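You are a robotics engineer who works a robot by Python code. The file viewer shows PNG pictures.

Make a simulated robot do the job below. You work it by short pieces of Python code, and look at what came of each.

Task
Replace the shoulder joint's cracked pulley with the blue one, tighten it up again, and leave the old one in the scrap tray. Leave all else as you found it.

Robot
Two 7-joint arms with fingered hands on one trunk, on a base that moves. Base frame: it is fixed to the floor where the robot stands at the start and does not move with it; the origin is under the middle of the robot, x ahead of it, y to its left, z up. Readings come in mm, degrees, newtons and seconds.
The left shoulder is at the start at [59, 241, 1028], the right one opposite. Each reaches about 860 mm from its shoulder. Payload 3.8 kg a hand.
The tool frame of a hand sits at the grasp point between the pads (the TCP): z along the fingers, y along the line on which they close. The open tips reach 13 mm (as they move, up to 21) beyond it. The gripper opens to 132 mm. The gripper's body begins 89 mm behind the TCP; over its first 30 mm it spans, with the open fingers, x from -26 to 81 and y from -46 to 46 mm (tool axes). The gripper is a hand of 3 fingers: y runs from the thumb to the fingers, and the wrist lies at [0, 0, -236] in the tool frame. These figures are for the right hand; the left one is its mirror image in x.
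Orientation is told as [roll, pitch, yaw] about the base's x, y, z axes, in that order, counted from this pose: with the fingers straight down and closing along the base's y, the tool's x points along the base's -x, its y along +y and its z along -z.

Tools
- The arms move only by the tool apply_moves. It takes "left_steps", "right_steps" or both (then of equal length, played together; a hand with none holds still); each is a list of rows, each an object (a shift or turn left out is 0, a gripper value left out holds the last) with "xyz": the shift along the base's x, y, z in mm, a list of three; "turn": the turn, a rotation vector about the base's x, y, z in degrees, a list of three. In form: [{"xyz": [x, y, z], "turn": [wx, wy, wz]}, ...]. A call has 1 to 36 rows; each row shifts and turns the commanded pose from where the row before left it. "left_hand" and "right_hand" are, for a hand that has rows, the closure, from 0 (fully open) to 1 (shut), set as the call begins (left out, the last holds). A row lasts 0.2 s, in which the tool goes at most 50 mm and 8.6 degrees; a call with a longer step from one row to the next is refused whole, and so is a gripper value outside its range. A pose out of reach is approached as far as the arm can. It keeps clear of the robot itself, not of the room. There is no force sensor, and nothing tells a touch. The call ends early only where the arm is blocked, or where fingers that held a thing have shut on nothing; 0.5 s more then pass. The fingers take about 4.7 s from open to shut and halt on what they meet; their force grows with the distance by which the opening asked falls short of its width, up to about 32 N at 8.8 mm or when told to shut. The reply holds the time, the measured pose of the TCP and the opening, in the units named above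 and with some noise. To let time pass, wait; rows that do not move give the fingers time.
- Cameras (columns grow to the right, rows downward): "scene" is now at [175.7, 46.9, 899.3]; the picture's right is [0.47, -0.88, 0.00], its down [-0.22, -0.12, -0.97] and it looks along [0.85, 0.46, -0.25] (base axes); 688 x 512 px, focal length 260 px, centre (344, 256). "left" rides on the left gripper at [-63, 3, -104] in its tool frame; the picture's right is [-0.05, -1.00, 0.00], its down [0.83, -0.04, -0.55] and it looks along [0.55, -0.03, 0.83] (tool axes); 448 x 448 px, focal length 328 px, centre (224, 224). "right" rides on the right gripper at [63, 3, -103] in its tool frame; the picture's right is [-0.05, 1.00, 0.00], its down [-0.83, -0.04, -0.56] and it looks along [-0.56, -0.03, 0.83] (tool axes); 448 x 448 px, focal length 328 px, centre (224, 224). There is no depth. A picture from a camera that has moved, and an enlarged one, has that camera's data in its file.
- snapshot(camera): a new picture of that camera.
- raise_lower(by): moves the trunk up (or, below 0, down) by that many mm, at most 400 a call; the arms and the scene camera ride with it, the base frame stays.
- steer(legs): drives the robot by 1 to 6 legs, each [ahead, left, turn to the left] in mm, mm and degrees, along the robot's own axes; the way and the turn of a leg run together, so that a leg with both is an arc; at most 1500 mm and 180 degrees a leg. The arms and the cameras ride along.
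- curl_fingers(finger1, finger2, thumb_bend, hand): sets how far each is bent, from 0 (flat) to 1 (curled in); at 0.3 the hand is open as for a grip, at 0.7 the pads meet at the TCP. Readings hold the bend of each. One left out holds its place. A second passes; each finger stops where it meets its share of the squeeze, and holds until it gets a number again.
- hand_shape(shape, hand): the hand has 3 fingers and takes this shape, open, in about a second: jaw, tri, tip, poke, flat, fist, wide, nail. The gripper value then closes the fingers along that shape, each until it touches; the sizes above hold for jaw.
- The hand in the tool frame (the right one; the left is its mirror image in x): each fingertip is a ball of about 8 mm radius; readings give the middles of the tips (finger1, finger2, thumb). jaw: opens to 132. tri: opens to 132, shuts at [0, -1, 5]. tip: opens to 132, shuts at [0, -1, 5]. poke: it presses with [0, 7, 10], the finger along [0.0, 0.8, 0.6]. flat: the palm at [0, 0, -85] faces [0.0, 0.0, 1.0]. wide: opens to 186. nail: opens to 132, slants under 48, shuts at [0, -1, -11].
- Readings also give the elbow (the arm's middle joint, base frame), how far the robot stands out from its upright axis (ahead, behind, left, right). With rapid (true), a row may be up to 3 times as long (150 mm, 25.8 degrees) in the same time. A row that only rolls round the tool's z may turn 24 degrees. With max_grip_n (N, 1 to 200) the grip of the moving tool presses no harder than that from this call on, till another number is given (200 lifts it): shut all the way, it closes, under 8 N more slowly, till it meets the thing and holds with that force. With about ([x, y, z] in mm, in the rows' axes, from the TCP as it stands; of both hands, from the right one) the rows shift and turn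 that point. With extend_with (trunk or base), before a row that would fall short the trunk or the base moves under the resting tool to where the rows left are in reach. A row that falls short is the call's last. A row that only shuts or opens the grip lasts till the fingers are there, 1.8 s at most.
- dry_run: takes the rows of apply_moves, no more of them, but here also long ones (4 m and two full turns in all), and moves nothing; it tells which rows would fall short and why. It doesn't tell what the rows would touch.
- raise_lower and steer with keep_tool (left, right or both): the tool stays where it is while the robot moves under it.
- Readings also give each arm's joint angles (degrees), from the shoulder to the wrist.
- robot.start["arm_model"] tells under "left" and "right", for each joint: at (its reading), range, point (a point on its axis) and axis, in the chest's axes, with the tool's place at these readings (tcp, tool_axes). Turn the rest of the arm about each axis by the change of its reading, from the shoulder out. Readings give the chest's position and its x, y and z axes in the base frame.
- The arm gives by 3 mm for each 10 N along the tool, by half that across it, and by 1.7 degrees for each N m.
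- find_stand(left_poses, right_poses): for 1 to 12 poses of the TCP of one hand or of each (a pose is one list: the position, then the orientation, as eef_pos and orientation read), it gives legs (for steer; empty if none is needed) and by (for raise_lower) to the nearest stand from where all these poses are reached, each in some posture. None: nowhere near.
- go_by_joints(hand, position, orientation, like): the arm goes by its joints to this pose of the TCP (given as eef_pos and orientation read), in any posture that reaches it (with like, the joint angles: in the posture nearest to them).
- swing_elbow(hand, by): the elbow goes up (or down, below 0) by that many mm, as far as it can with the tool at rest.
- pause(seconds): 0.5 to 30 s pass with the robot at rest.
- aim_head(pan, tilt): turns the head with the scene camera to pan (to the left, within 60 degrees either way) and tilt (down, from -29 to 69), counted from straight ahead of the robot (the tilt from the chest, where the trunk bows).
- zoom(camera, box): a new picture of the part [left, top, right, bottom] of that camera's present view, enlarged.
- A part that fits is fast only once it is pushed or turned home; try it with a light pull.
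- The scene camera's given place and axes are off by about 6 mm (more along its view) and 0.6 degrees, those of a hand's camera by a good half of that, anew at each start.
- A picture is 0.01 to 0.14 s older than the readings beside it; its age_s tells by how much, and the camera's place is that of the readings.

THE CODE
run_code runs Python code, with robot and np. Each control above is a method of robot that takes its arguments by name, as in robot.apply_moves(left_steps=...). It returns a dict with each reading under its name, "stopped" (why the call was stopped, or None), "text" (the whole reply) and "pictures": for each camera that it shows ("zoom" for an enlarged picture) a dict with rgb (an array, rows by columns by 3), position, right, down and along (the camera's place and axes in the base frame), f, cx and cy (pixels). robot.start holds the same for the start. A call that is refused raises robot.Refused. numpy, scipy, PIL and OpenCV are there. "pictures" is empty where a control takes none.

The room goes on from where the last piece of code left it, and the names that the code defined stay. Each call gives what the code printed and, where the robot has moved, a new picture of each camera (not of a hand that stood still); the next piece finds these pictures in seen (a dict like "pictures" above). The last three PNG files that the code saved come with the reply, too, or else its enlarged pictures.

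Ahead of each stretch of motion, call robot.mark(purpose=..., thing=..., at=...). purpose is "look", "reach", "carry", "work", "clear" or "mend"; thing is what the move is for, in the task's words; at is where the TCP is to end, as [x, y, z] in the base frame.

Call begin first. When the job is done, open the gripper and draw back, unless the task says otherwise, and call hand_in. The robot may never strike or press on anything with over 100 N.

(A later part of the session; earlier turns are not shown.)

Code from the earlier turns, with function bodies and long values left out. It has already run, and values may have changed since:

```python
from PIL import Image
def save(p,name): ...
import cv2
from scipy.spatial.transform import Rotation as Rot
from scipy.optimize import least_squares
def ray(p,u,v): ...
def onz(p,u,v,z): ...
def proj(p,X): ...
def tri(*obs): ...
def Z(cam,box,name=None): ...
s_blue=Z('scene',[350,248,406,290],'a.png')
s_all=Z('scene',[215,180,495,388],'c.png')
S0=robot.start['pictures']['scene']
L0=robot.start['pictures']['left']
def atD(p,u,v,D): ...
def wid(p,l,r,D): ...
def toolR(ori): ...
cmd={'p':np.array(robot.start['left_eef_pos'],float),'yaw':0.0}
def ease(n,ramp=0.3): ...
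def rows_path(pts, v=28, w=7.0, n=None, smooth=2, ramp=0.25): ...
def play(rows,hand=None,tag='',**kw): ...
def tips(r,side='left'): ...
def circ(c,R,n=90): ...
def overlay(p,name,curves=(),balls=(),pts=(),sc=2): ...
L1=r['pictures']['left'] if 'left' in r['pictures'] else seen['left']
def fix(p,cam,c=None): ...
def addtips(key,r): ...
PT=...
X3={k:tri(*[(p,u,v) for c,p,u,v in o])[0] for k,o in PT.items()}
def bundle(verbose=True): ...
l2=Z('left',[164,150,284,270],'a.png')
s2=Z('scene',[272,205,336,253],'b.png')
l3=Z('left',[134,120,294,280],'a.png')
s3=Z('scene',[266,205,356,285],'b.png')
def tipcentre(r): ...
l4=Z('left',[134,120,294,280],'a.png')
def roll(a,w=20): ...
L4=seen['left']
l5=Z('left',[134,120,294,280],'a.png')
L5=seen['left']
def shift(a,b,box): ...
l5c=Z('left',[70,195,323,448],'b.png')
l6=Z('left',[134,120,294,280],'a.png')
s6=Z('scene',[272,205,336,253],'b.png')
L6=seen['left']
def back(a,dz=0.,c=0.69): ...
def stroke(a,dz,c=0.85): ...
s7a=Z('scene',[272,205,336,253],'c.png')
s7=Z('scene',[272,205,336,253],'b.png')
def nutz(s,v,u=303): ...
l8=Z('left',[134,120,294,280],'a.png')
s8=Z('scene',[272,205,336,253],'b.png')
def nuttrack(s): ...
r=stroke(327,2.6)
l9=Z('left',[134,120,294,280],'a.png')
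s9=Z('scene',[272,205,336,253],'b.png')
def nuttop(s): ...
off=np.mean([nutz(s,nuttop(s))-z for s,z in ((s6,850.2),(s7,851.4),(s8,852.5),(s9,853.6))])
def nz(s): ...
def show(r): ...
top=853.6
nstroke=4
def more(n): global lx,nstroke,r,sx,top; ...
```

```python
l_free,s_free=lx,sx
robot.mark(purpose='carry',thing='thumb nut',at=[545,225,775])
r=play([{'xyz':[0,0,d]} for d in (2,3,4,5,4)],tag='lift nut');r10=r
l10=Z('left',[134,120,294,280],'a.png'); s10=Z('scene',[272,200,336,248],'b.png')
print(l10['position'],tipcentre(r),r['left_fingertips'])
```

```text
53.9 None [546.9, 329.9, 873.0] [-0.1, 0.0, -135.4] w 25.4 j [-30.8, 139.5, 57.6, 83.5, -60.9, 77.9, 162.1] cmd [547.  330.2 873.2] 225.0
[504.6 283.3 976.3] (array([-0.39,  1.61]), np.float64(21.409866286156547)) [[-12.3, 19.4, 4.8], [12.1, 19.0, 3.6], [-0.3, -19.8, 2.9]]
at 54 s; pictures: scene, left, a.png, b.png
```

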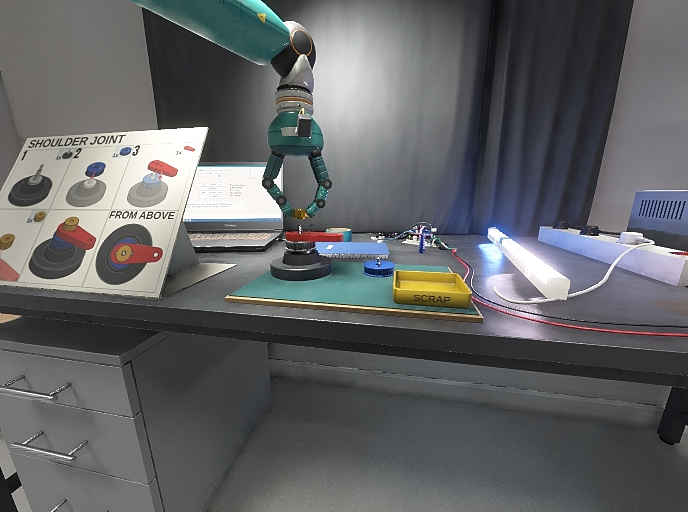

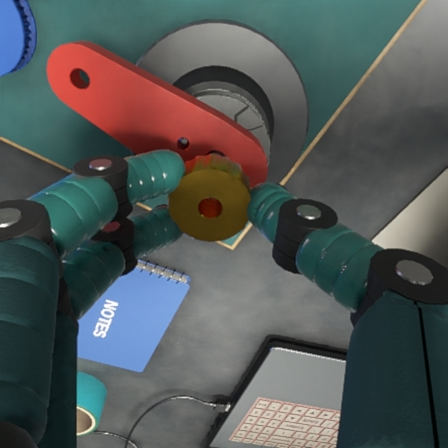

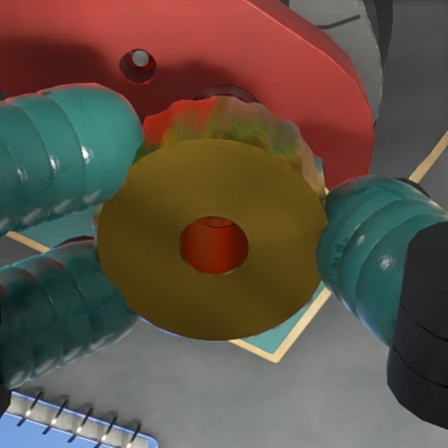

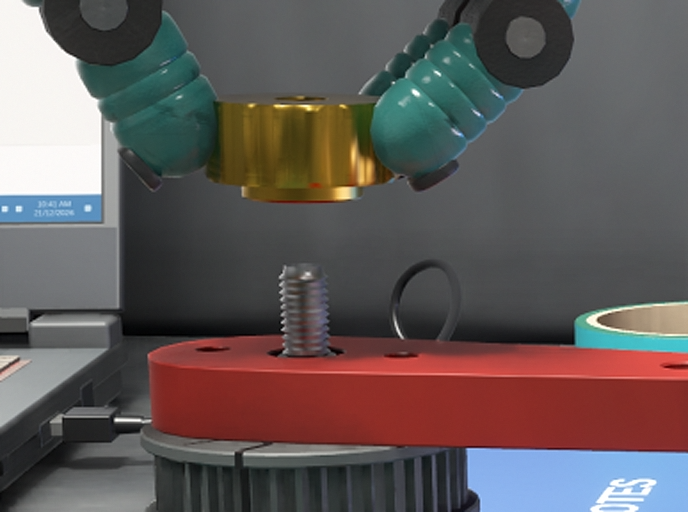

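```python
L10=seen['left']
PT['lhole']+=[('left',L6,56.5,91),('left',L10,80,78.5)]
PT['fl']+=[('left',l6,273,418),('left',l10,276,363)]
PT['lpin'].append(('left',l10,138.5,66))
bundle()
AX=X3['nut'][:2].copy()
q=fix(s_blue,'scene');B=X3['bhole'];Db=np.linalg.norm((B-q['position'])[:2])
print('blue top',wid(q,(164,209),(548,211),Db),'front top edge',atD(q,356,259,Db-28),'flange low',atD(q,356,271,Db-28),'low flange top',atD(q,356,350,Db-28),'front bottom',atD(q,356,364,Db-28))
q=fix(s3,'scene');Dj=np.linalg.norm(AX-q['position'][:2]);print('base',wid(q,(83,385),(481,360),Dj),atD(q,290,491,Dj-55))
q=fix(s2,'scene');print('old pulley',wid(q,(140,385),(476,385),Dj),[atD(q,310,v,Dj-28)[2] for v in (410,420,493,502)])
q=fix(s10,'scene');print('stud',wid(q,(279,280),(329,280),Dj),atD(q,303,266,Dj),'nut bottom',atD(q,301,203,Dj-10),'nut top',atD(q,301,99,Dj))
q=fix(l5c,'left');print('tray',[onz(q,*uv,784) for uv in ((22,262),(200,255),(217,364),(64,368))])
print(tri((fix(s_all,'scene'),440,225),(fix(l5c,'left'),197,260)))
d=X3['lhole']-X3['lpin2'];print('link az',np.degrees(np.arctan2(d[1],d[0])));d=X3['pinF']-X3['pinN'];print('pins az',np.degrees(np.arctan2(d[1],d[0])),np.linalg.norm(d))
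```

```text
scene [ 0.31 -2.57 -0.75  0.67  0.44  0.49] +- [1.33 1.58 1.   0.19 0.16 0.1 ]
left [ 2.73  1.72 -1.45  0.01  0.26  0.55] +- [0.44 0.33 0.55 0.09 0.17 0.14]
right [ 0.97 -0.64 -3.58 -0.15  0.04 -0.12] +- [1.54 1.49 1.64 0.17 0.18 0.18]
R 8.039717120571142 cost 41.515062922277664
nut [547.25 330.16 848.98] +- [0.19 0.23 0.46]
pinN [588.98 195.24 784.31] +- [0.5  0.46 0.5 ]
pinF [620.12 208.86 784.41] +- [0.5  0.47 0.5 ]
bhole [604.67 201.94 776.71] +- [0.5  0.47 0.51]
nr [499.22  32.91 757.91] +- [1.44 0.74 1.36]
fr [708.4   94.66 758.92] +- [1.12 0.87 0.81]
nl [403.16 357.88 758.85] +- [0.42 0.53 0.7 ]
lhole [562.25 265.76 832.49] +- [0.23 0.3  0.43]
lpin [551.11 312.96 833.25] +- [0.16 0.2  0.46]
foot [546.13 503.19 752.99] +- [0.72 1.23 1.01]
lpin2 [543.46 347.51 832.59] +- [0.19 0.23 0.47]
fl [612.4  418.56 760.26] +- [0.85 1.   1.61]
[('prior left', array([ 1.24,  0.78, -0.38,  0.03,  1.04,  2.22])), ('tip a0', array([0.77, 2.47, 0.07])), ('tip a2', array([ 2.26,  0.3 , -1.56])), ('ball lefta2', array([ 0.66,  1.67, -0.65, -0.77, -0.29,  0.31,  0.68])), ('nut left', array([ 1.93, -0.42])), ('nut left', array([-1.89,  0.58])), ('lhole left', array([2.81, 1.32])), ('lpin left', array([-1.6 , -0.34])), ('lpin left', array([ 1.9 , -0.36])), ('fl left', array([ 1.79, -0.54]))]
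blue top (array([603.85, 201.66, 775.87]), np.float64(56.11305028261755)) front top edge [578.47 192.05 776.32] flange low [578.48 192.01 774.58] low flange top [578.58 191.74 763.06] front bottom [578.6  191.69 761.  ]
base (array([544.75, 327.9 , 778.93]), np.float64(111.83858203950716)) [503.5  296.82 761.04]
old pulley (array([546.66, 329.57, 819.19]), np.float64(55.69020671809635)) [np.float64(819.9922667641235), np.float64(818.3813800701802), np.float64(806.5404927266704), np.float64(805.0706661890109)]
stud (array([547.46, 329.84, 844.81]), np.float64(8.190678680482783)) [547.44 329.9  847.13] nut bottom [539.57 323.73 858.46] nut top [547.99 329.18 874.43]
tray [array([482.1 , 139.92, 784.  ]), array([561.28, 164.69, 784.  ]), array([588.02,  73.51, 784.  ]), array([506.55,  49.68, 784.  ])]
(array([560.43, 159.91, 782.46]), [0.8, 0.8])
link az -77.05591403118426
pins az 23.62954538462411 33.984545955786466
at 54 s; pictures: none, as the robot has not moved
```

```python
NUTP=np.array([524.,200.,775.8])
robot.mark(purpose='carry',thing='thumb nut',at=NUTP.tolist())
rows=rows_path([[530,250,880,180],[524,200,862,140],[524,200,800,120],[524,200,779,120]],v=26,w=8.2,ramp=.15)+[{'xyz':[0,0,-2]},{'xyz':[0,0,-1.2]}]
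print(len(rows),robot.dry_run(left_steps=rows)['text'])
r=play(rows,tag='nut down');r11=r
l11=Z('left',[134,120,294,280],'a.png')
u,v=proj(fix(S0,'scene'),NUTP);s11=Z('scene',[u-36,v-28,u+36,v+26],'b.png');print(l11['position'])
```

```text
18 left hand would fall short: row 12, 13, 14, 16 (row 12: joint 2 at its end (1 is at the shoulder); short by 5.0 mm and 3.0 degrees; another posture of the arm reaches the last pose; with extend_with the robot looks for a place from which the rows are in reach)
left fingertips at the last pose, as now bent (base frame): [[502.0, 201.0, 771.0], [514.0, 180.0, 772.0], [541.0, 210.0, 773.0]]
56.6 None [524.6, 205.8, 850.4] [0.2, 0.2, 139.2] w 25.4 j [-50.2, 146.6, 87.2, 92.7, -73.9, 82.8, 100.0] cmd [524.  200.  775.8] 120.0
[474.2 243.9 953.9]
at 57 s; pictures: scene, left, a.png, b.png
```

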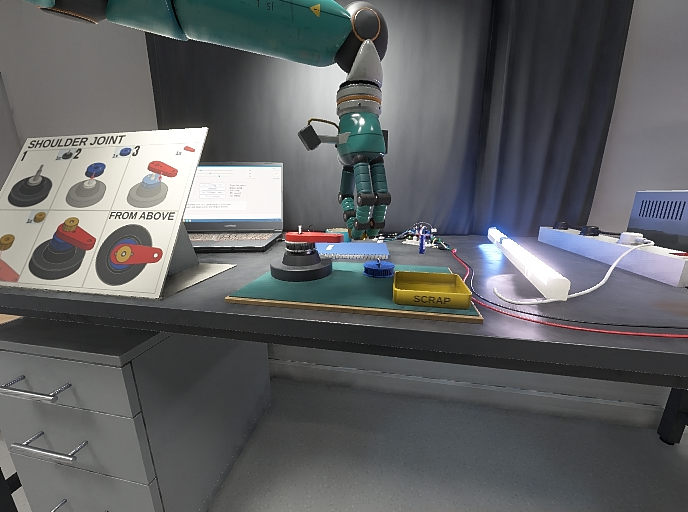

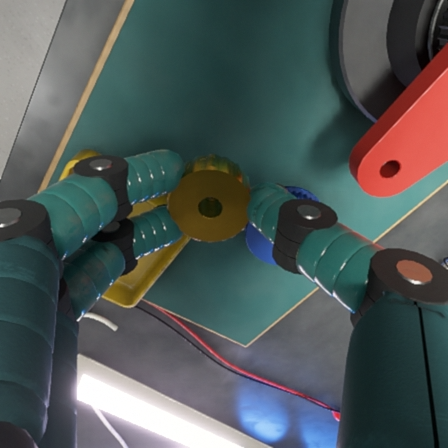

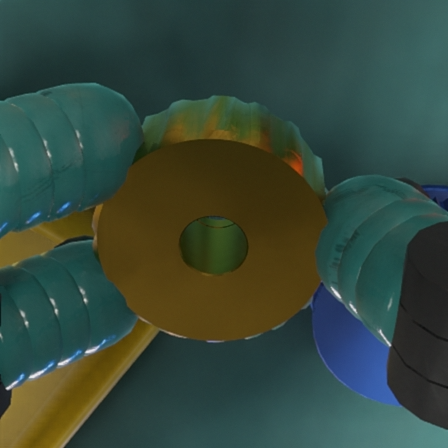

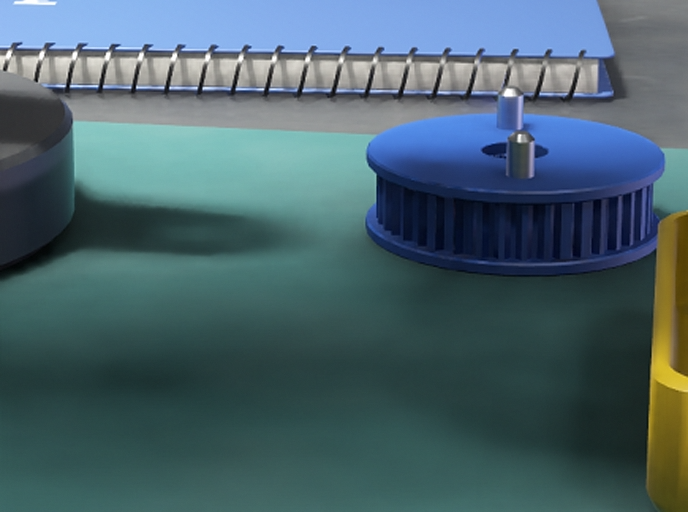

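```python
print(r['text'])
AM=robot.start['arm_model']['left'];RNG=np.array(AM['range'])
def fk(q,cp,ca):
    R=np.eye(3);t=np.zeros(3);pts=[]
    for i in range(7):
        p=np.array(AM['point'][i]);pts.append(R@p+t)
        Ri=Rot.from_rotvec(np.array(AM['axis'][i])*np.radians(q[i]-AM['at'][i])).as_matrix()
        t=R@(p-Ri@p)+t;R=R@Ri
    C=np.array(ca).T
    return C@(R@np.array(AM['tcp'])+t)+cp,C@R@np.array(AM['tool_axes']).T,np.array(pts)@C.T+cp
cp=np.array(r['chest position']);ca=np.array(r['chest axes']);qn=np.array(r['left_joint angles'])
print(fk(qn,cp,ca))
def ik(p,yaw,q0,cp=cp,ca=ca,ez=None):
    Rt=toolR([0,0,yaw])
    def f(q):
        P,R,pts=fk(q,cp,ca)
        return np.r_[P-p,Rot.from_matrix(R@Rt.T).as_rotvec()*300,0 if ez is None else (pts[3][2]-ez)*.3,(q-q0)*1e-3]
    s=least_squares(f,q0);return s.x,np.linalg.norm(s.fun[:7]),fk(s.x,cp,ca)[2][3]
for nm,p,y in (('nut',[524,200,776],120),('link',[468,250,775],103),('tray',[534,105,780],103),('blue',[604,202,773],24),('joint',[547,330,818],103)):
    for ez in (950,1000,1050,1080,1110,1140):
        q,e,el=ik(np.array(p),y,qn,ez=ez);print(nm,ez,q.round(0),round(e,1),el.round(0))
```

```text
t: 56.6
left_eef_pos: [524.6, 205.8, 850.4]
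left_orientation: [0.2, 0.2, 139.2]
left_width: 25.4
left_shape: jaw
left_bend: [0.64, 0.64, 0.62]
left_fingertips: [[-12.3, 19.4, 4.8], [12.1, 19.0, 3.6], [-0.3, -19.8, 2.9]]
left_joint angles: [-50.2, 146.6, 87.2, 92.7, -73.9, 82.8, 100.0]
left_elbow: [314.2, 418.8, 1117.0]
left hand out of reach, approached as far as the arm can: row 12 (row 12: joint 2 at its end (1 is at the shoulder); short by 6.0 mm and 3.0 degrees)
right_eef_pos: [366.8, 60.1, 1047.0]
right_orientation: [0.1, 0.0, -0.2]
right_width: 132.0
right_shape: jaw
right_bend: [0.3, 0.3, 0.3]
right_fingertips: [[12.5, 73.7, 4.6], [-12.0, 74.7, 5.1], [-0.3, -74.7, 4.3]]
right_joint angles: [138.3, 30.5, -52.1, 93.8, 112.3, -113.7, 12.8]
right_elbow: [399.9, -206.4, 1151.0]
left joints allow a turn about the tool's z of: [270.0, -70.0]
trunk travel left (down, up): [-325.0, 157.0]
robot x, y, heading: [-1.0, -1.3, 0.0]
stands out: [576.0, 283.0, 494.0, 297.0]
chest position: [50.8, 0.4, 1024.3]
chest axes: [[0.8578, -0.0001, -0.514], [0.0, 1.0, -0.0003], [0.514, 0.0003, 0.8578]]
head pan, tilt: [28.3, 14.2]
(array([524.47, 205.47, 850.41]), array([[ 0.76, -0.65,  0.  ],
       [-0.65, -0.76, -0.01],
       [ 0.  ,  0.  , -1.  ]]), array([[  67.96,  174.3 , 1013.97],
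       [  58.14,  241.13, 1027.97],
       [ 129.29,  300.9 , 1054.9 ],
       [ 314.82,  418.58, 1114.46],
       [ 397.27,  362.49, 1111.07],
       [ 524.3 ,  206.89, 1086.78],
       [ 524.34,  206.57, 1031.75]]))
nut 950 [ -95.  160.  139.   94. -107.  104.   81.] 0.0 [319. 409. 950.]
nut 1000 [-84. 153. 121.  94. -97.  93.  83.] 0.0 [ 323.  421. 1000.]
nut 1050 [-69. 150. 101.  94. -87.  82.  84.] 0.0 [ 326.  421. 1050.]
nut 1080 [-59. 149.  87.  93. -81.  76.  83.] 0.0 [ 327.  414. 1080.]
nut 1110 [-49. 150.  73.  94. -74.  69.  81.] 0.0 [ 327.  402. 1110.]
nut 1140 [-39. 153.  59.  94. -65.  62.  79.] 0.0 [ 326.  384. 1140.]
link 950 [-107.  150.  147.  110. -105.  103.   66.] 0.0 [271. 466. 950.]
link 1000 [-96. 142. 130. 109. -97.  93.  68.] 0.0 [ 274.  477. 1000.]
link 1050 [-78. 137. 108. 109. -89.  82.  69.] 0.0 [ 277.  477. 1050.]
link 1080 [-65. 136.  92. 108. -85.  76.  68.] 0.0 [ 279.  472. 1080.]
link 1110 [-51. 137.  75. 109. -79.  70.  67.] 0.0 [ 281.  461. 1110.]
link 1140 [-38. 140.  59. 109. -73.  63.  66.] 0.0 [ 282.  446. 1140.]
tray 950 [ -86.  172.  133.   86. -109.  105.   71.] 0.0 [355. 335. 950.]
tray 1000 [-75. 167. 116.  86. -97.  94.  73.] 0.0 [ 361.  348. 1000.]
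tray 1050 [-63. 164.  98.  86. -86.  83.  73.] 0.0 [ 363.  348. 1050.]
tray 1080 [-55. 163.  86.  86. -78.  76.  73.] 0.0 [ 362.  341. 1080.]
tray 1110 [-47. 165.  74.  86. -70.  70.  71.] 0.0 [ 359.  329. 1110.]
tray 1140 [-39. 167.  61.  86. -60.  63.  67.] 0.0 [ 354.  309. 1140.]
blue 950 [ -88.  171.  142.   68. -117.  104.  -31.] 0.0 [350. 349. 950.]
blue 1000 [-77. 164. 119.  68. -99.  93. -27.] 0.0 [ 354.  366. 1000.]
blue 1050 [-64. 161.  94.  68. -82.  81. -27.] 0.0 [ 356.  364. 1050.]
blue 1080 [-55. 161.  78.  68. -71.  74. -29.] 0.0 [ 357.  355. 1080.]
blue 1110 [-46. 164.  61.  68. -58.  67. -32.] 0.0 [ 357.  336. 1110.]
blue 1140 [-37. 169.  42.  68. -40.  60. -40.] 0.0 [ 355.  304. 1140.]
joint 950 [-103.  155.  159.   86. -113.  113.   43.] 0.0 [292. 445. 950.]
joint 1000 [ -94.  145.  140.   86. -100.  101.   46.] 0.0 [ 286.  466. 1000.]
joint 1050 [-78. 139. 115.  85. -88.  91.  47.] 0.0 [ 284.  471. 1050.]
joint 1080 [-65. 137.  97.  85. -80.  84.  46.] 0.0 [ 283.  468. 1080.]
joint 1110 [-51. 138.  77.  85. -72.  77.  45.] 0.0 [ 283.  459. 1110.]
joint 1140 [-38. 140.  58.  85. -63.  71.  42.] 0.0 [ 284.  444. 1140.]
at 57 s; pictures: none, as the robot has not moved
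```

```python
a1,a2,a3=[np.array(AM['axis'][i]) for i in range(3)]
print([(j,round(np.degrees(np.arccos(a1@Rot.from_rotvec(a2*np.radians(j-AM['at'][1])).apply(a3))),1)) for j in (85,90,95,100,105,110)])
POS=(('nut',[524,200,776],120),('link',[468,250,775],103),('tray',[532,108,780],103),('trayhi',[532,108,850],103),('blue',[604,202,773],26),('joint',[547,330,818],103),('jointhi',[547,330,880],103))
def stand(dx,dy,th):
    Rz=Rot.from_euler('z',th,degrees=True).as_matrix();return Rz@cp+[dx,dy,0],(Rz@ca.T).T
for s in ((0,-130,0),(0,-160,0),(40,-130,0),(40,-160,0),(0,0,-15),(0,0,-20),(0,-60,-10),(0,-80,-10),(60,-120,0)):
    c1,c2=stand(*s);out=[]
    for nm,p,y in POS:
        q,e,el=ik(np.array(p),y,qn,c1,c2,ez=1100);out.append(f'{nm} {q[0]:.0f},{q[1]:.0f},{q[3]:.0f}')
    print(s,out,el.round(0),q[6].round(0))
print(robot.find_stand(left_poses=[list(p)+[0,0,y] for nm,p,y in POS])['text'])
```

```text
[(85, np.float64(22.2)), (90, np.float64(17.2)), (95, np.float64(12.2)), (100, np.float64(7.2)), (105, np.float64(2.3)), (110, np.float64(2.9))]
(0, -130, 0) ['nut -55,136,92', 'link -59,123,103', 'tray -53,146,92', 'trayhi -56,144,91', 'blue -50,151,65', 'joint -57,130,72', 'jointhi -61,130,70'] [ 250.  362. 1100.] 25.0
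(0, -160, 0) ['nut -55,133,90', 'link -60,120,100', 'tray -54,143,92', 'trayhi -57,140,91', 'blue -50,149,63', 'joint -56,130,67', 'jointhi -60,129,65'] [ 248.  333. 1100.] 19.0
(40, -130, 0) ['nut -57,129,102', 'link -66,116,112', 'tray -55,141,103', 'trayhi -58,139,102', 'blue -53,142,80', 'joint -61,123,84', 'jointhi -67,122,82'] [ 254.  386. 1100.] 29.0
(40, -160, 0) ['nut -58,127,100', 'link -73,114,109', 'tray -55,137,102', 'trayhi -59,135,101', 'blue -53,140,78', 'joint -61,122,80', 'jointhi -68,121,78'] [ 250.  358. 1100.] 24.0
(0, 0, -15) ['nut -59,125,109', 'link -93,112,122', 'tray -55,140,104', 'trayhi -58,138,103', 'blue -55,135,88', 'joint -129,112,102', 'jointhi 31,108,102'] [ 292.  485. 1100.] 50.0
(0, 0, -20) ['nut -65,117,114', 'link -49,103,126', 'tray -57,132,109', 'trayhi -61,130,108', 'blue -57,126,94', 'joint -47,102,104', 'jointhi -41,102,102'] [ 290.  483. 1100.] 49.0
(0, -60, -10) ['nut -58,126,104', 'link 93,108,124', 'tray -55,139,102', 'trayhi -58,137,101', 'blue -54,137,82', 'joint -72,116,91', 'jointhi -88,115,89'] [ 267.  434. 1100.] 39.0
(0, -80, -10) ['nut -59,124,104', 'link 10,110,118', 'tray -56,136,102', 'trayhi -59,134,101', 'blue -54,136,82', 'joint -77,114,89', 'jointhi -97,114,88'] [ 262.  418. 1100.] 36.0
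(60, -120, 0) ['nut -58,128,108', 'link -72,114,117', 'tray -55,140,108', 'trayhi -58,138,107', 'blue -54,140,86', 'joint -64,119,91', 'jointhi -73,119,89'] [ 258.  404. 1100.] 33.0
legs: [[75.0, 0.0, 0.0]]
by: 0.0
at 57 s; pictures: scene
```

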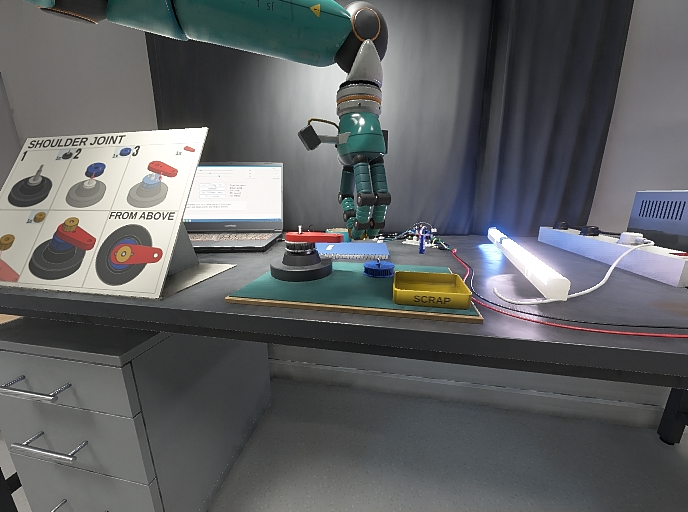

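```python
L11=seen['left'];
robot.mark(purpose='carry',thing='thumb nut',at=NUTP.tolist())
r=robot.steer(legs=[[44,-132,0]],keep_tool='left');print(r['text'])
cp=np.array(r['chest position']);ca=np.array(r['chest axes']);qn=np.array(r['left_joint angles'])
for nm,p,y in POS:
    q,e,el=ik(np.array(p),y,qn,cp,ca,ez=1100);print(nm,q.round(0))
L12=robot.snapshot(camera='left')['pictures']['left'];S12=robot.snapshot(camera='scene')['pictures']['scene']
print(L11['position'],L12['position'])
def ZS(X,hw=32,name=None,dv=0):
    S=robot.snapshot(camera='scene')['pictures']['scene'];u,v=proj(fix(S,'scene'),X);hh=hw*512/688
    return Z('scene',[u-hw,v-hh+dv,u+hw,v+hh+dv],name)
s12=ZS([547,330,830],50)
overlay(fix(s12,'scene'),'a.png',pts=[X3[k] for k in ('lhole','lpin','lpin2')]+[[*AX,847.1]],sc=1)
overlay(fix(L12,'left'),'b.png',pts=[X3[k] for k in ('lhole','fr')])
overlay(fix(L11,'left'),'c.png',pts=[X3[k] for k in ('lhole','fr')])
```

```text
t: 60.1
left_eef_pos: [523.4, 205.6, 852.3]
left_orientation: [0.1, 0.0, 139.5]
left_width: 25.4
left_shape: jaw
left_bend: [0.64, 0.64, 0.62]
left_fingertips: [[-12.3, 19.4, 4.8], [12.1, 19.0, 3.6], [-0.3, -19.8, 2.9]]
left_joint angles: [-50.1, 125.8, 83.2, 101.8, -74.6, 82.8, 88.0]
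left_elbow: [274.3, 368.5, 1121.5]
right_eef_pos: [410.8, -71.5, 1046.1]
right_orientation: [0.0, 0.0, -0.2]
right_width: 132.0
right_shape: jaw
right_bend: [0.3, 0.3, 0.3]
right_fingertips: [[12.5, 73.7, 4.6], [-12.0, 74.7, 5.1], [-0.3, -74.7, 4.3]]
right_joint angles: [138.3, 30.5, -52.1, 93.7, 112.3, -113.7, 12.8]
right_elbow: [442.6, -339.0, 1152.7]
trunk travel left (down, up): [-325.0, 157.0]
robot x, y, heading: [42.4, -133.6, 0.1]
stands out: [532.0, 283.0, 576.0, 297.0]
chest position: [93.5, -132.2, 1026.2]
chest axes: [[0.8577, -0.0002, -0.5142], [0.0, 1.0, -0.0003], [0.5142, 0.0003, 0.8577]]
head pan, tilt: [28.3, 14.2]
nut [-58. 129.  80. 103. -80.  72.  70.]
link [-71. 116.  90. 112. -83.  72.  50.]
tray [-55. 140.  81. 103. -80.  73.  66.]
trayhi [-59. 138.  97. 102. -78.  86.  66.]
blue [-54. 142.  72.  80. -71.  70. -35.]
joint [-63. 122.  87.  84. -76.  80.  29.]
jointhi [-70. 122. 106.  83. -79.  92.  29.]
[474.2 243.9 953.9] [473.8 244.4 954.8]
at 60 s; pictures: scene, right, a.png, b.png, c.png
```

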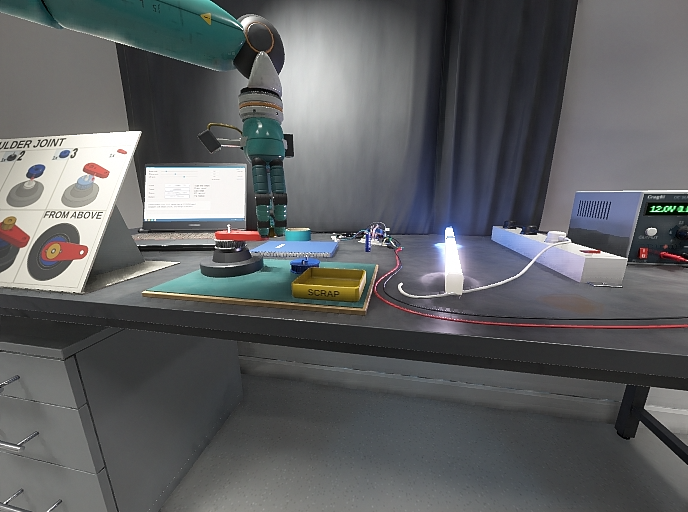

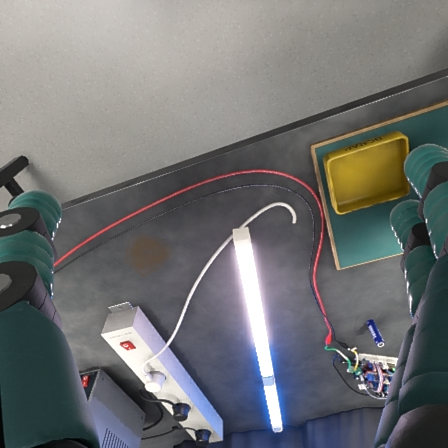

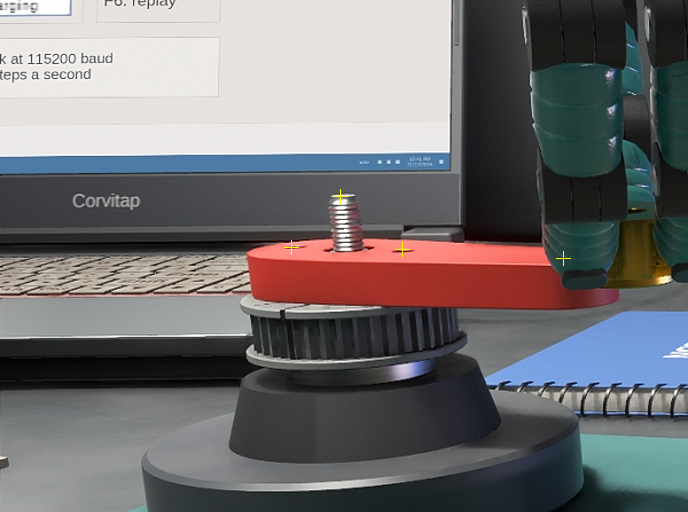

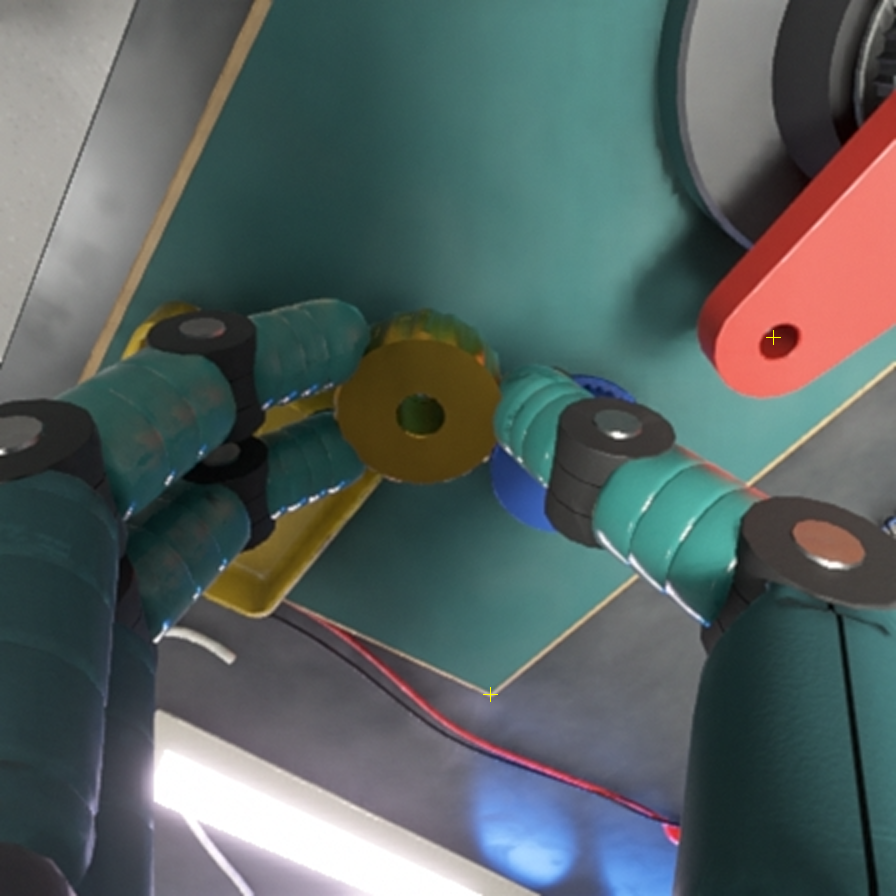

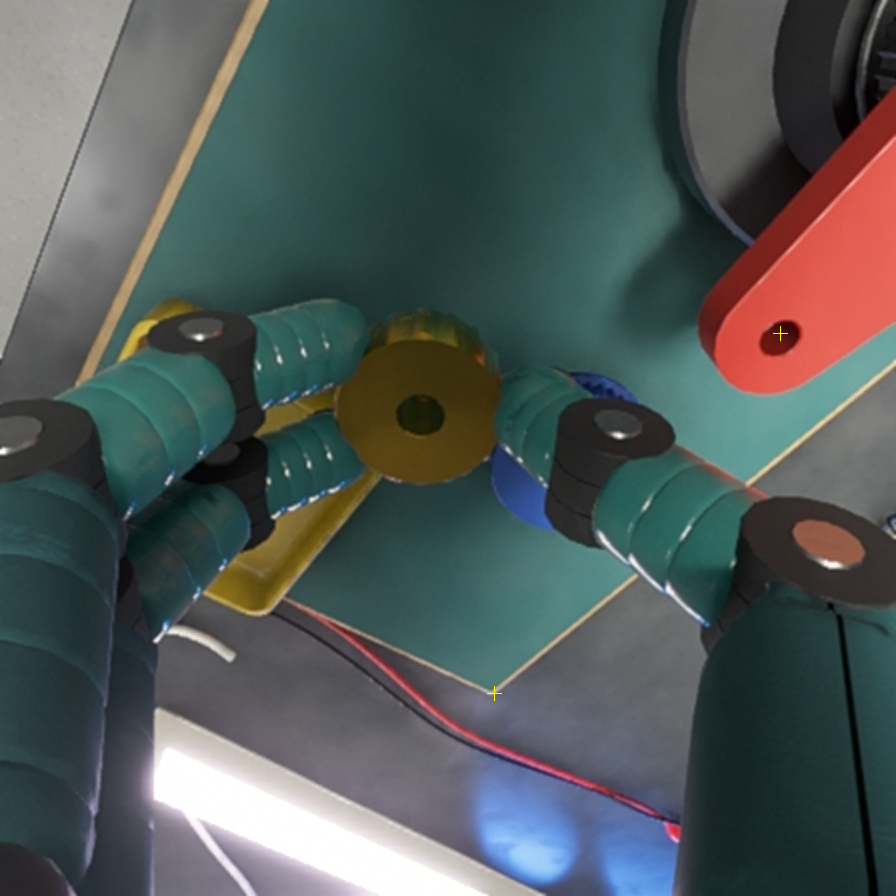

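```python
def camM(p): return np.stack([p['right'],p['down'],p['along']],1)
Rzf=lambda a:Rot.from_euler('z',a,degrees=True).as_matrix()
RC=Rot.from_matrix([Rzf(y).T@camM(p) for p,y in ((L0,0),(L1,-98),(l2,-102),(l10,225))]).mean().as_matrix()
def camtool(p):
    R=camM(p)@RC.T;return np.array(p['position'])-R@[63.1,2.9,102.9],Rot.from_matrix(R).as_euler('xyz',degrees=True)
for p in (L0,L1,l2,l3,l4,l5,l6,l10,L11,L12): print(camtool(p))
import re,ast
def cmdtips(d=(0,0,0)):
    t=robot.dry_run(left_steps=[{'xyz':list(map(float,d))}])['text'];return np.array(ast.literal_eval(re.search(r'\(base frame\): (\[\[.*?\]\])',t).group(1)))-d
Tc=np.mean([cmdtips(np.ones(3)*k/5) for k in range(5)],0);print(Tc);P,o=camtool(L12);print(P+np.array(r['left_fingertips'])@toolR(o).T)
```

```text
(array([ 342.64,  439.66, 1019.32]), array([-0.  , -0.07,  0.13]))
(array([555.67, 340.  , 894.95]), array([  0.08,  -0.04, -98.03]))
(array([546.27, 330.42, 850.99]), array([  -0.02,    0.08, -101.72]))
(array([545.81, 330.01, 848.56]), array([   0.06,    0.14, -101.6 ]))
(array([546.51, 328.87, 849.39]), array([  0.23,  -0.36, -72.38]))
(array([547.77, 331.65, 849.92]), array([ -0.11,   0.11, 102.07]))
(array([546.59, 330.51, 849.65]), array([  -0.14,   -0.24, -134.75]))
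(array([547.44, 329.81, 873.43]), array([  -0.06,    0.03, -135.38]))
(array([524.1 , 204.65, 851.2 ]), array([  0.15,   0.19, 139.44]))
(array([523.83, 205.76, 851.92]), array([ -0.05,   0.02, 139.6 ]))
[[502.6 199.2 846.6]
 [521.  183.6 847.6]
 [537.2 221.  848.6]]
[[501.89 198.96 847.1 ]
 [520.73 183.45 848.31]
 [536.43 221.03 849.04]]
at 60 s; pictures: scene
```

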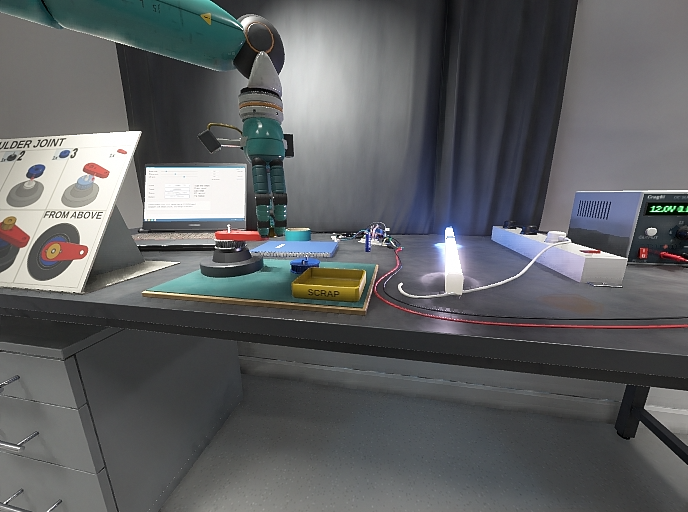

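```python
cmd['p']=np.array([524.4,205.9,851.3]);cmd['yaw']=139.5
def go(rows,hand=None,tag='',**kw):
    t=robot.dry_run(left_steps=rows)['text']
    if not t.startswith('every row is in reach'): raise RuntimeError(t)
    r=play(rows,hand,tag,**kw)
    if 'out of reach' in r['text'] or r['stopped']: raise RuntimeError(r['text'])
    return r
def here():
    p=robot.snapshot(camera='left')['pictures']['left'];print('tool by camera',*camtool(p));return p
rows=rows_path([[524,200,812,121],[524,200,778.5,120]],v=20,w=8,ramp=.3)+[{'xyz':[0,0,-2.7]}]
r=go(rows,tag='nut down');L13=here()
l13=Z('left',[134,120,294,280],'a.png');s13=ZS(NUTP,36,'b.png')
```

```text
61.7 None [523.1, 201.3, 777.4] [0.1, -0.2, 119.8] w 25.4 j [-47.1, 129.7, 66.9, 103.2, -75.9, 68.5, 69.5] cmd [524.  200.  775.8] 120.0
tool by camera [521.67 199.48 776.84] [  0.21  -0.14 119.74]
at 62 s; pictures: scene, left, a.png, b.png
```

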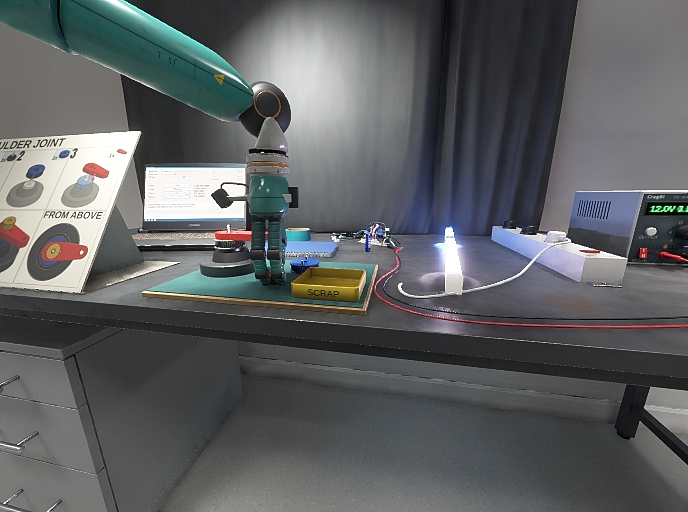

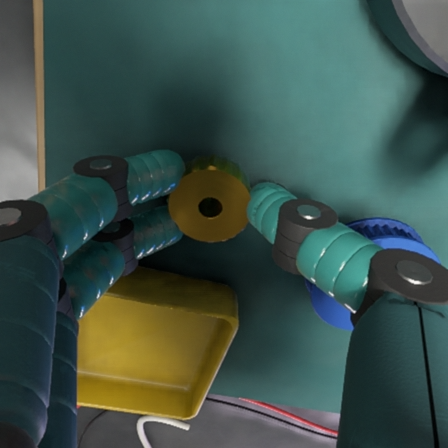

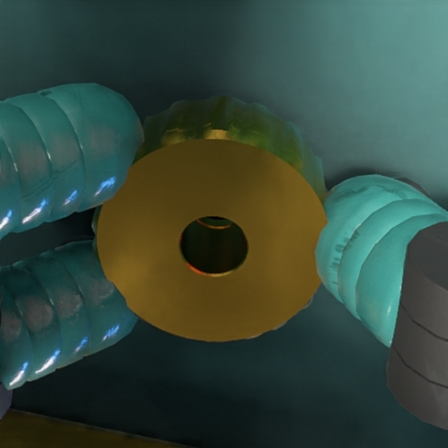

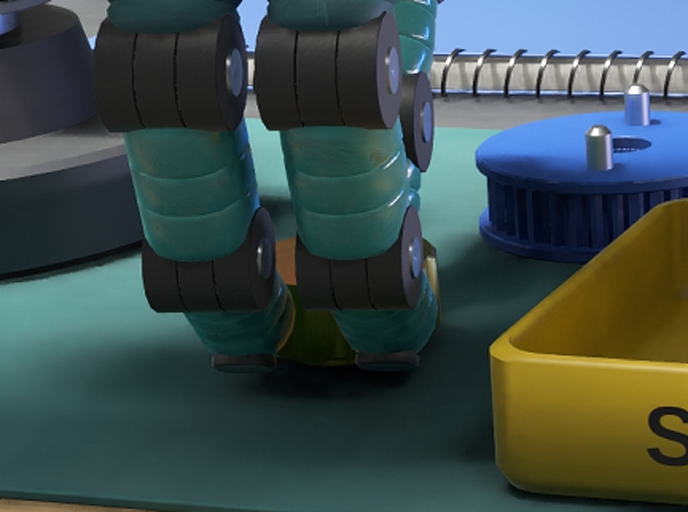

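```python
def topview(p,z,c,az,half=(60,45),sc=6,name=None,grid=10):
    # picture's right is azimuth az
    ex=np.array([np.cos(np.radians(az)),np.sin(np.radians(az)),0]);ey=np.array([-ex[1],ex[0],0])
    xs=(np.arange(int(2*half[0]*sc))+.5)/sc-half[0];ys=half[1]-(np.arange(int(2*half[1]*sc))+.5)/sc
    G=np.r_[c[:2],z]+xs[None,:,None]*ex+ys[:,None,None]*ey;uv=(proj(p,G)-.5).astype(np.float32)
    im=cv2.remap(np.asarray(p['rgb']).astype(np.uint8),uv[...,0],uv[...,1],cv2.INTER_CUBIC)
    if grid:
        for gx in range(-int(half[0]//grid),int(half[0]//grid)+1):
            for gy in range(-int(half[1]//grid),int(half[1]//grid)+1):
                cv2.circle(im,(int((half[0]+gx*grid)*sc),int((half[1]+gy*grid)*sc)),2 if gx==gy==0 else 1,(255,255,255),-1)
    if name: Image.fromarray(im).save(name)
    return im
ex=np.array([np.cos(np.radians(-77)),np.sin(np.radians(-77))])
A=topview(fix(L4,'left'),833,AX+30*ex,-77,(60,30),7);B=topview(fix(L5,'left'),833,AX+30*ex,-77,(60,30),7)
Image.fromarray(np.vstack([A,B])).save('a.png')
Tc=np.mean([cmdtips(np.ones(3)*k/5) for k in range(5)],0);print((Tc-np.array(r['left_fingertips'])@toolR([0,0,120]).T).mean(0))
```

```text
[524.12 200.02 775.77]
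at 62 s; pictures: scene, a.png
```

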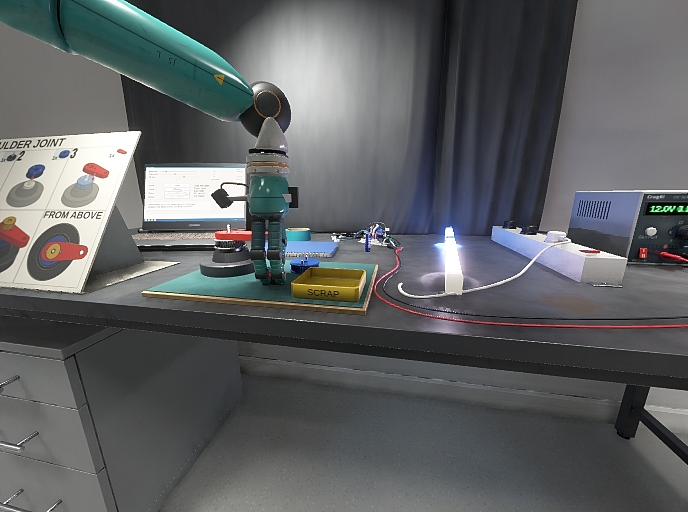

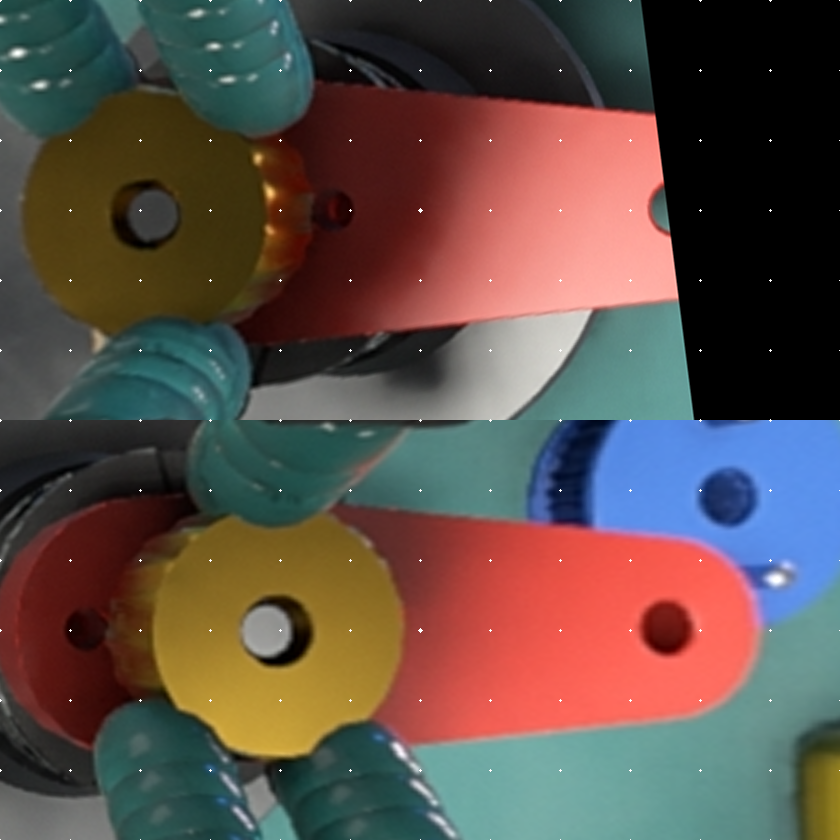

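```python
AX=np.array([547.3,330.1]);LG=AX+26.5*ex
robot.mark(purpose='clear',thing='thumb nut',at=[524,200,800])
r=go([{},{},{},{'xyz':[0,0,6]},{'xyz':[0,0,16]}],hand=0.62,tag='leave nut')
L14=here();l14=Z('left',[134,90,294,250],'c.png')
robot.mark(purpose='reach',thing='red link of the shoulder joint',at=[*LG.tolist(),832])
r=go(rows_path([[524,203,880,88],[*LG,884,18],[*LG,852,13]],v=28,w=8.2,ramp=.2),hand=0.09,tag='over link')
L15=here();s15=ZS([*LG,835],48,'b.png')
topview(fix(L15,'left'),833,LG,-77,(75,35),6,'a.png');
```

```text
64.0 None [523.2, 200.3, 799.3] [0.1, -0.1, 119.9] w 50.4 j [-44.3, 128.6, 67.5, 103.4, -74.5, 71.7, 69.1] cmd [524.  200.  797.8] 120.0
tool by camera [521.94 199.26 799.11] [  0.11  -0.17 119.8 ]
67.8 None [553.3, 304.4, 852.3] [0.1, -0.1, 12.8] w 121.7 j [-43.0, 123.9, 69.8, 85.9, -70.9, 81.6, -58.3] cmd [553.26 304.28 852.  ] 13.0
tool by camera [553.14 303.81 852.04] [ 0.04 -0.14 12.81]
at 68 s; pictures: scene, left, c.png, b.png, a.png
```

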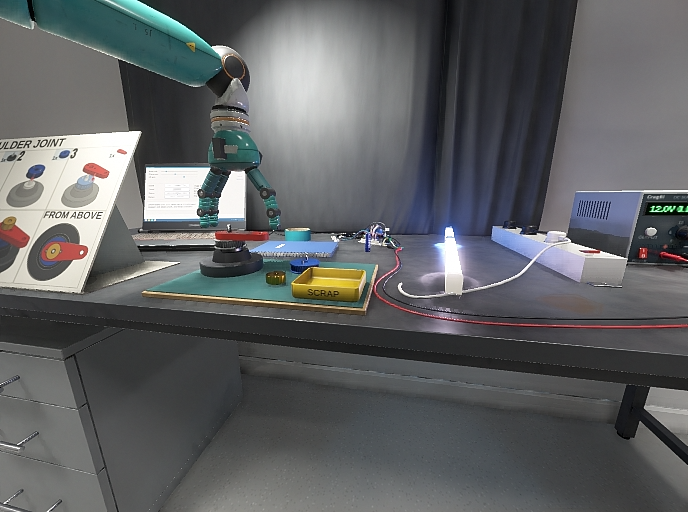

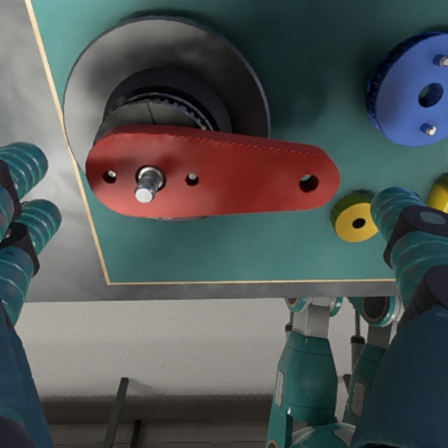

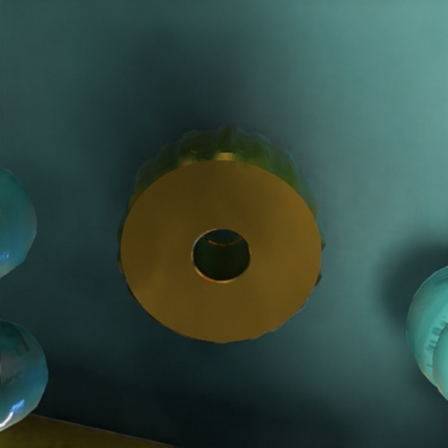

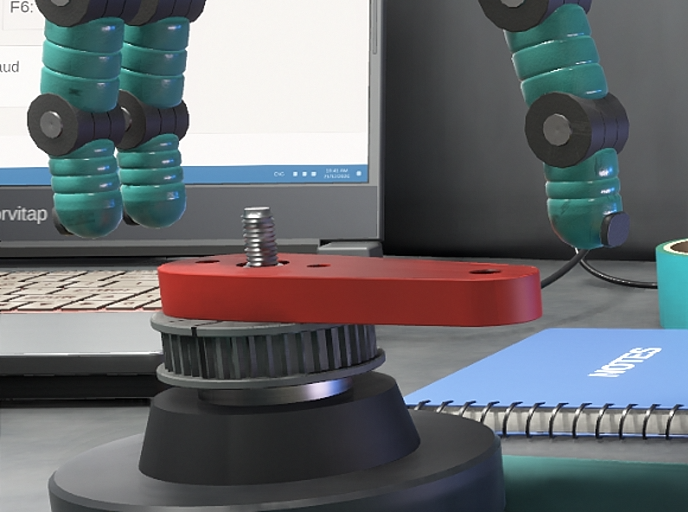

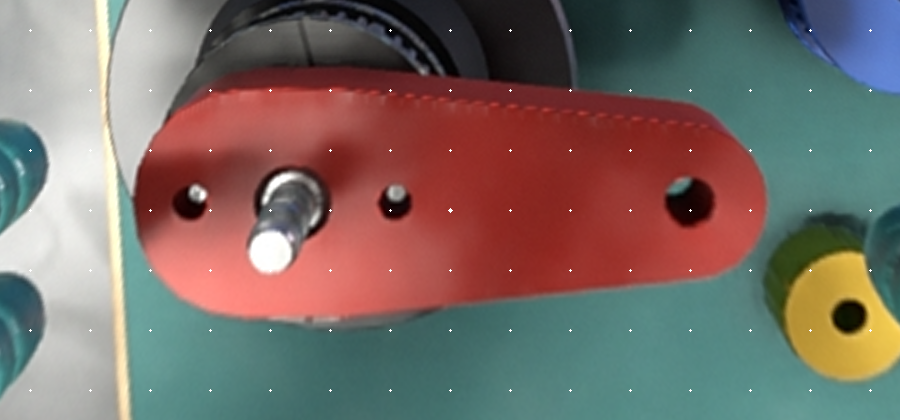

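```python
l15=Z('left',[80,110,210,240],'a.png');l15b=Z('left',[280,150,390,260],'b.png');s15b=ZS([*AX,835],30,'c.png')
l15c=Z('left',[328,30,448,150])
```

```text
at 68 s; pictures: a.png, b.png, c.png
```

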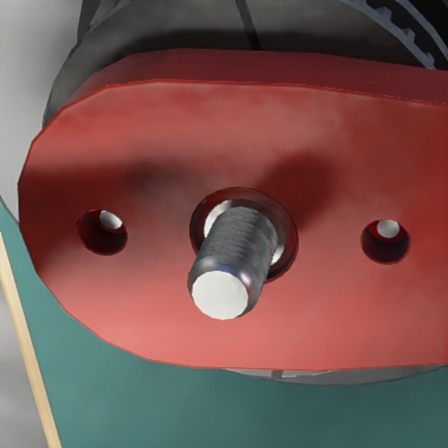

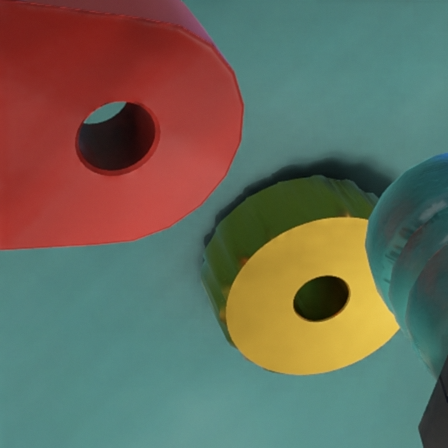

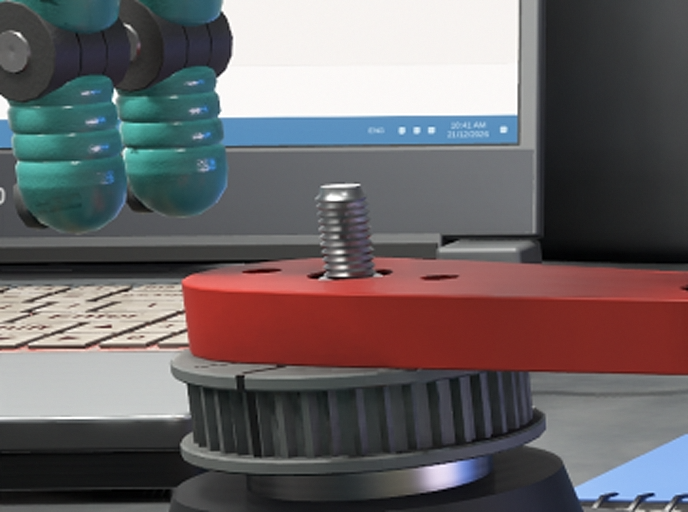

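```python
F=lambda p:fix(p,'left');G=lambda p:fix(p,'scene')
print('stud',tri((F(l15),220.5,295),(G(s15b),341,186)),tri((F(l15),220.5,295),(G(s10),303,266)))
print('pin2',tri((F(l15),103,232.5),(G(s15b),261,271)),X3['lpin2'])
print('pin',tri((F(l15),385,241.5),(G(s15b),439.5,277)),X3['lpin'])
print('hole',tri((F(l15b),118,138),(G(s15),484,271)),X3['lhole'])
print('nut',tri((F(l15b),321.5,298.5),(F(l14),221,255.5)),onz(F(l13),214,246,777.5))
print('blue',onz(F(L15),430.5,95,776.5),X3['bhole'])
```

```text
stud (array([548.13, 330.22, 847.14]), [0.09, 0.09]) (array([548.06, 330.26, 847.01]), [0.1, 0.1])
pin2 (array([544.15, 346.79, 832.59]), [0.25, 0.25]) [543.46 347.51 832.59]
pin (array([551.99, 313.69, 832.68]), [0.18, 0.18]) [551.11 312.96 833.25]
hole (array([563.08, 265.86, 832.9 ]), [0.52, 0.52]) [562.25 265.76 832.49]
nut (array([521.77, 197.57, 775.38]), [0.25, 0.25]) [520.5  198.76 777.5 ]
blue [605.55 200.88 776.5 ] [604.67 201.94 776.71]
at 68 s; pictures: none, as the robot has not moved
```

```python
AX=np.array([548.1,330.2]);LG=AX+26.5*ex
r=go(rows_path([[*LG,831.8,13.1]],v=9),tag='at link')
r=go([{},{},{},{},{}],hand=0.30,tag='grip link');r16=r
L16=here();s16=ZS([*LG,830],52,'b.png');l16=Z('left',[40,110,220,290],'a.png');print(r['left_fingertips'])
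```

```text
68.9 None [553.9, 304.0, 832.3] [0.1, 0.0, 12.9] w 121.7 j [-47.4, 124.2, 71.9, 86.2, -71.9, 79.2, -58.0] cmd [554.06 304.38 831.8 ] 13.1
71.0 None [553.8, 304.3, 832.0] [0.1, 0.0, 12.9] w 94.4 j [-47.4, 124.1, 71.9, 86.2, -71.9, 79.2, -58.0] cmd [554.06 304.38 831.8 ] 13.1
tool by camera [552.23 304.58 832.7 ] [ 0.03  0.   12.95]
[[-11.4, 54.8, 4.8], [11.4, 54.6, 4.6], [-0.1, -58.4, 4.5]]
at 71 s; pictures: scene, left, b.png, a.png
```

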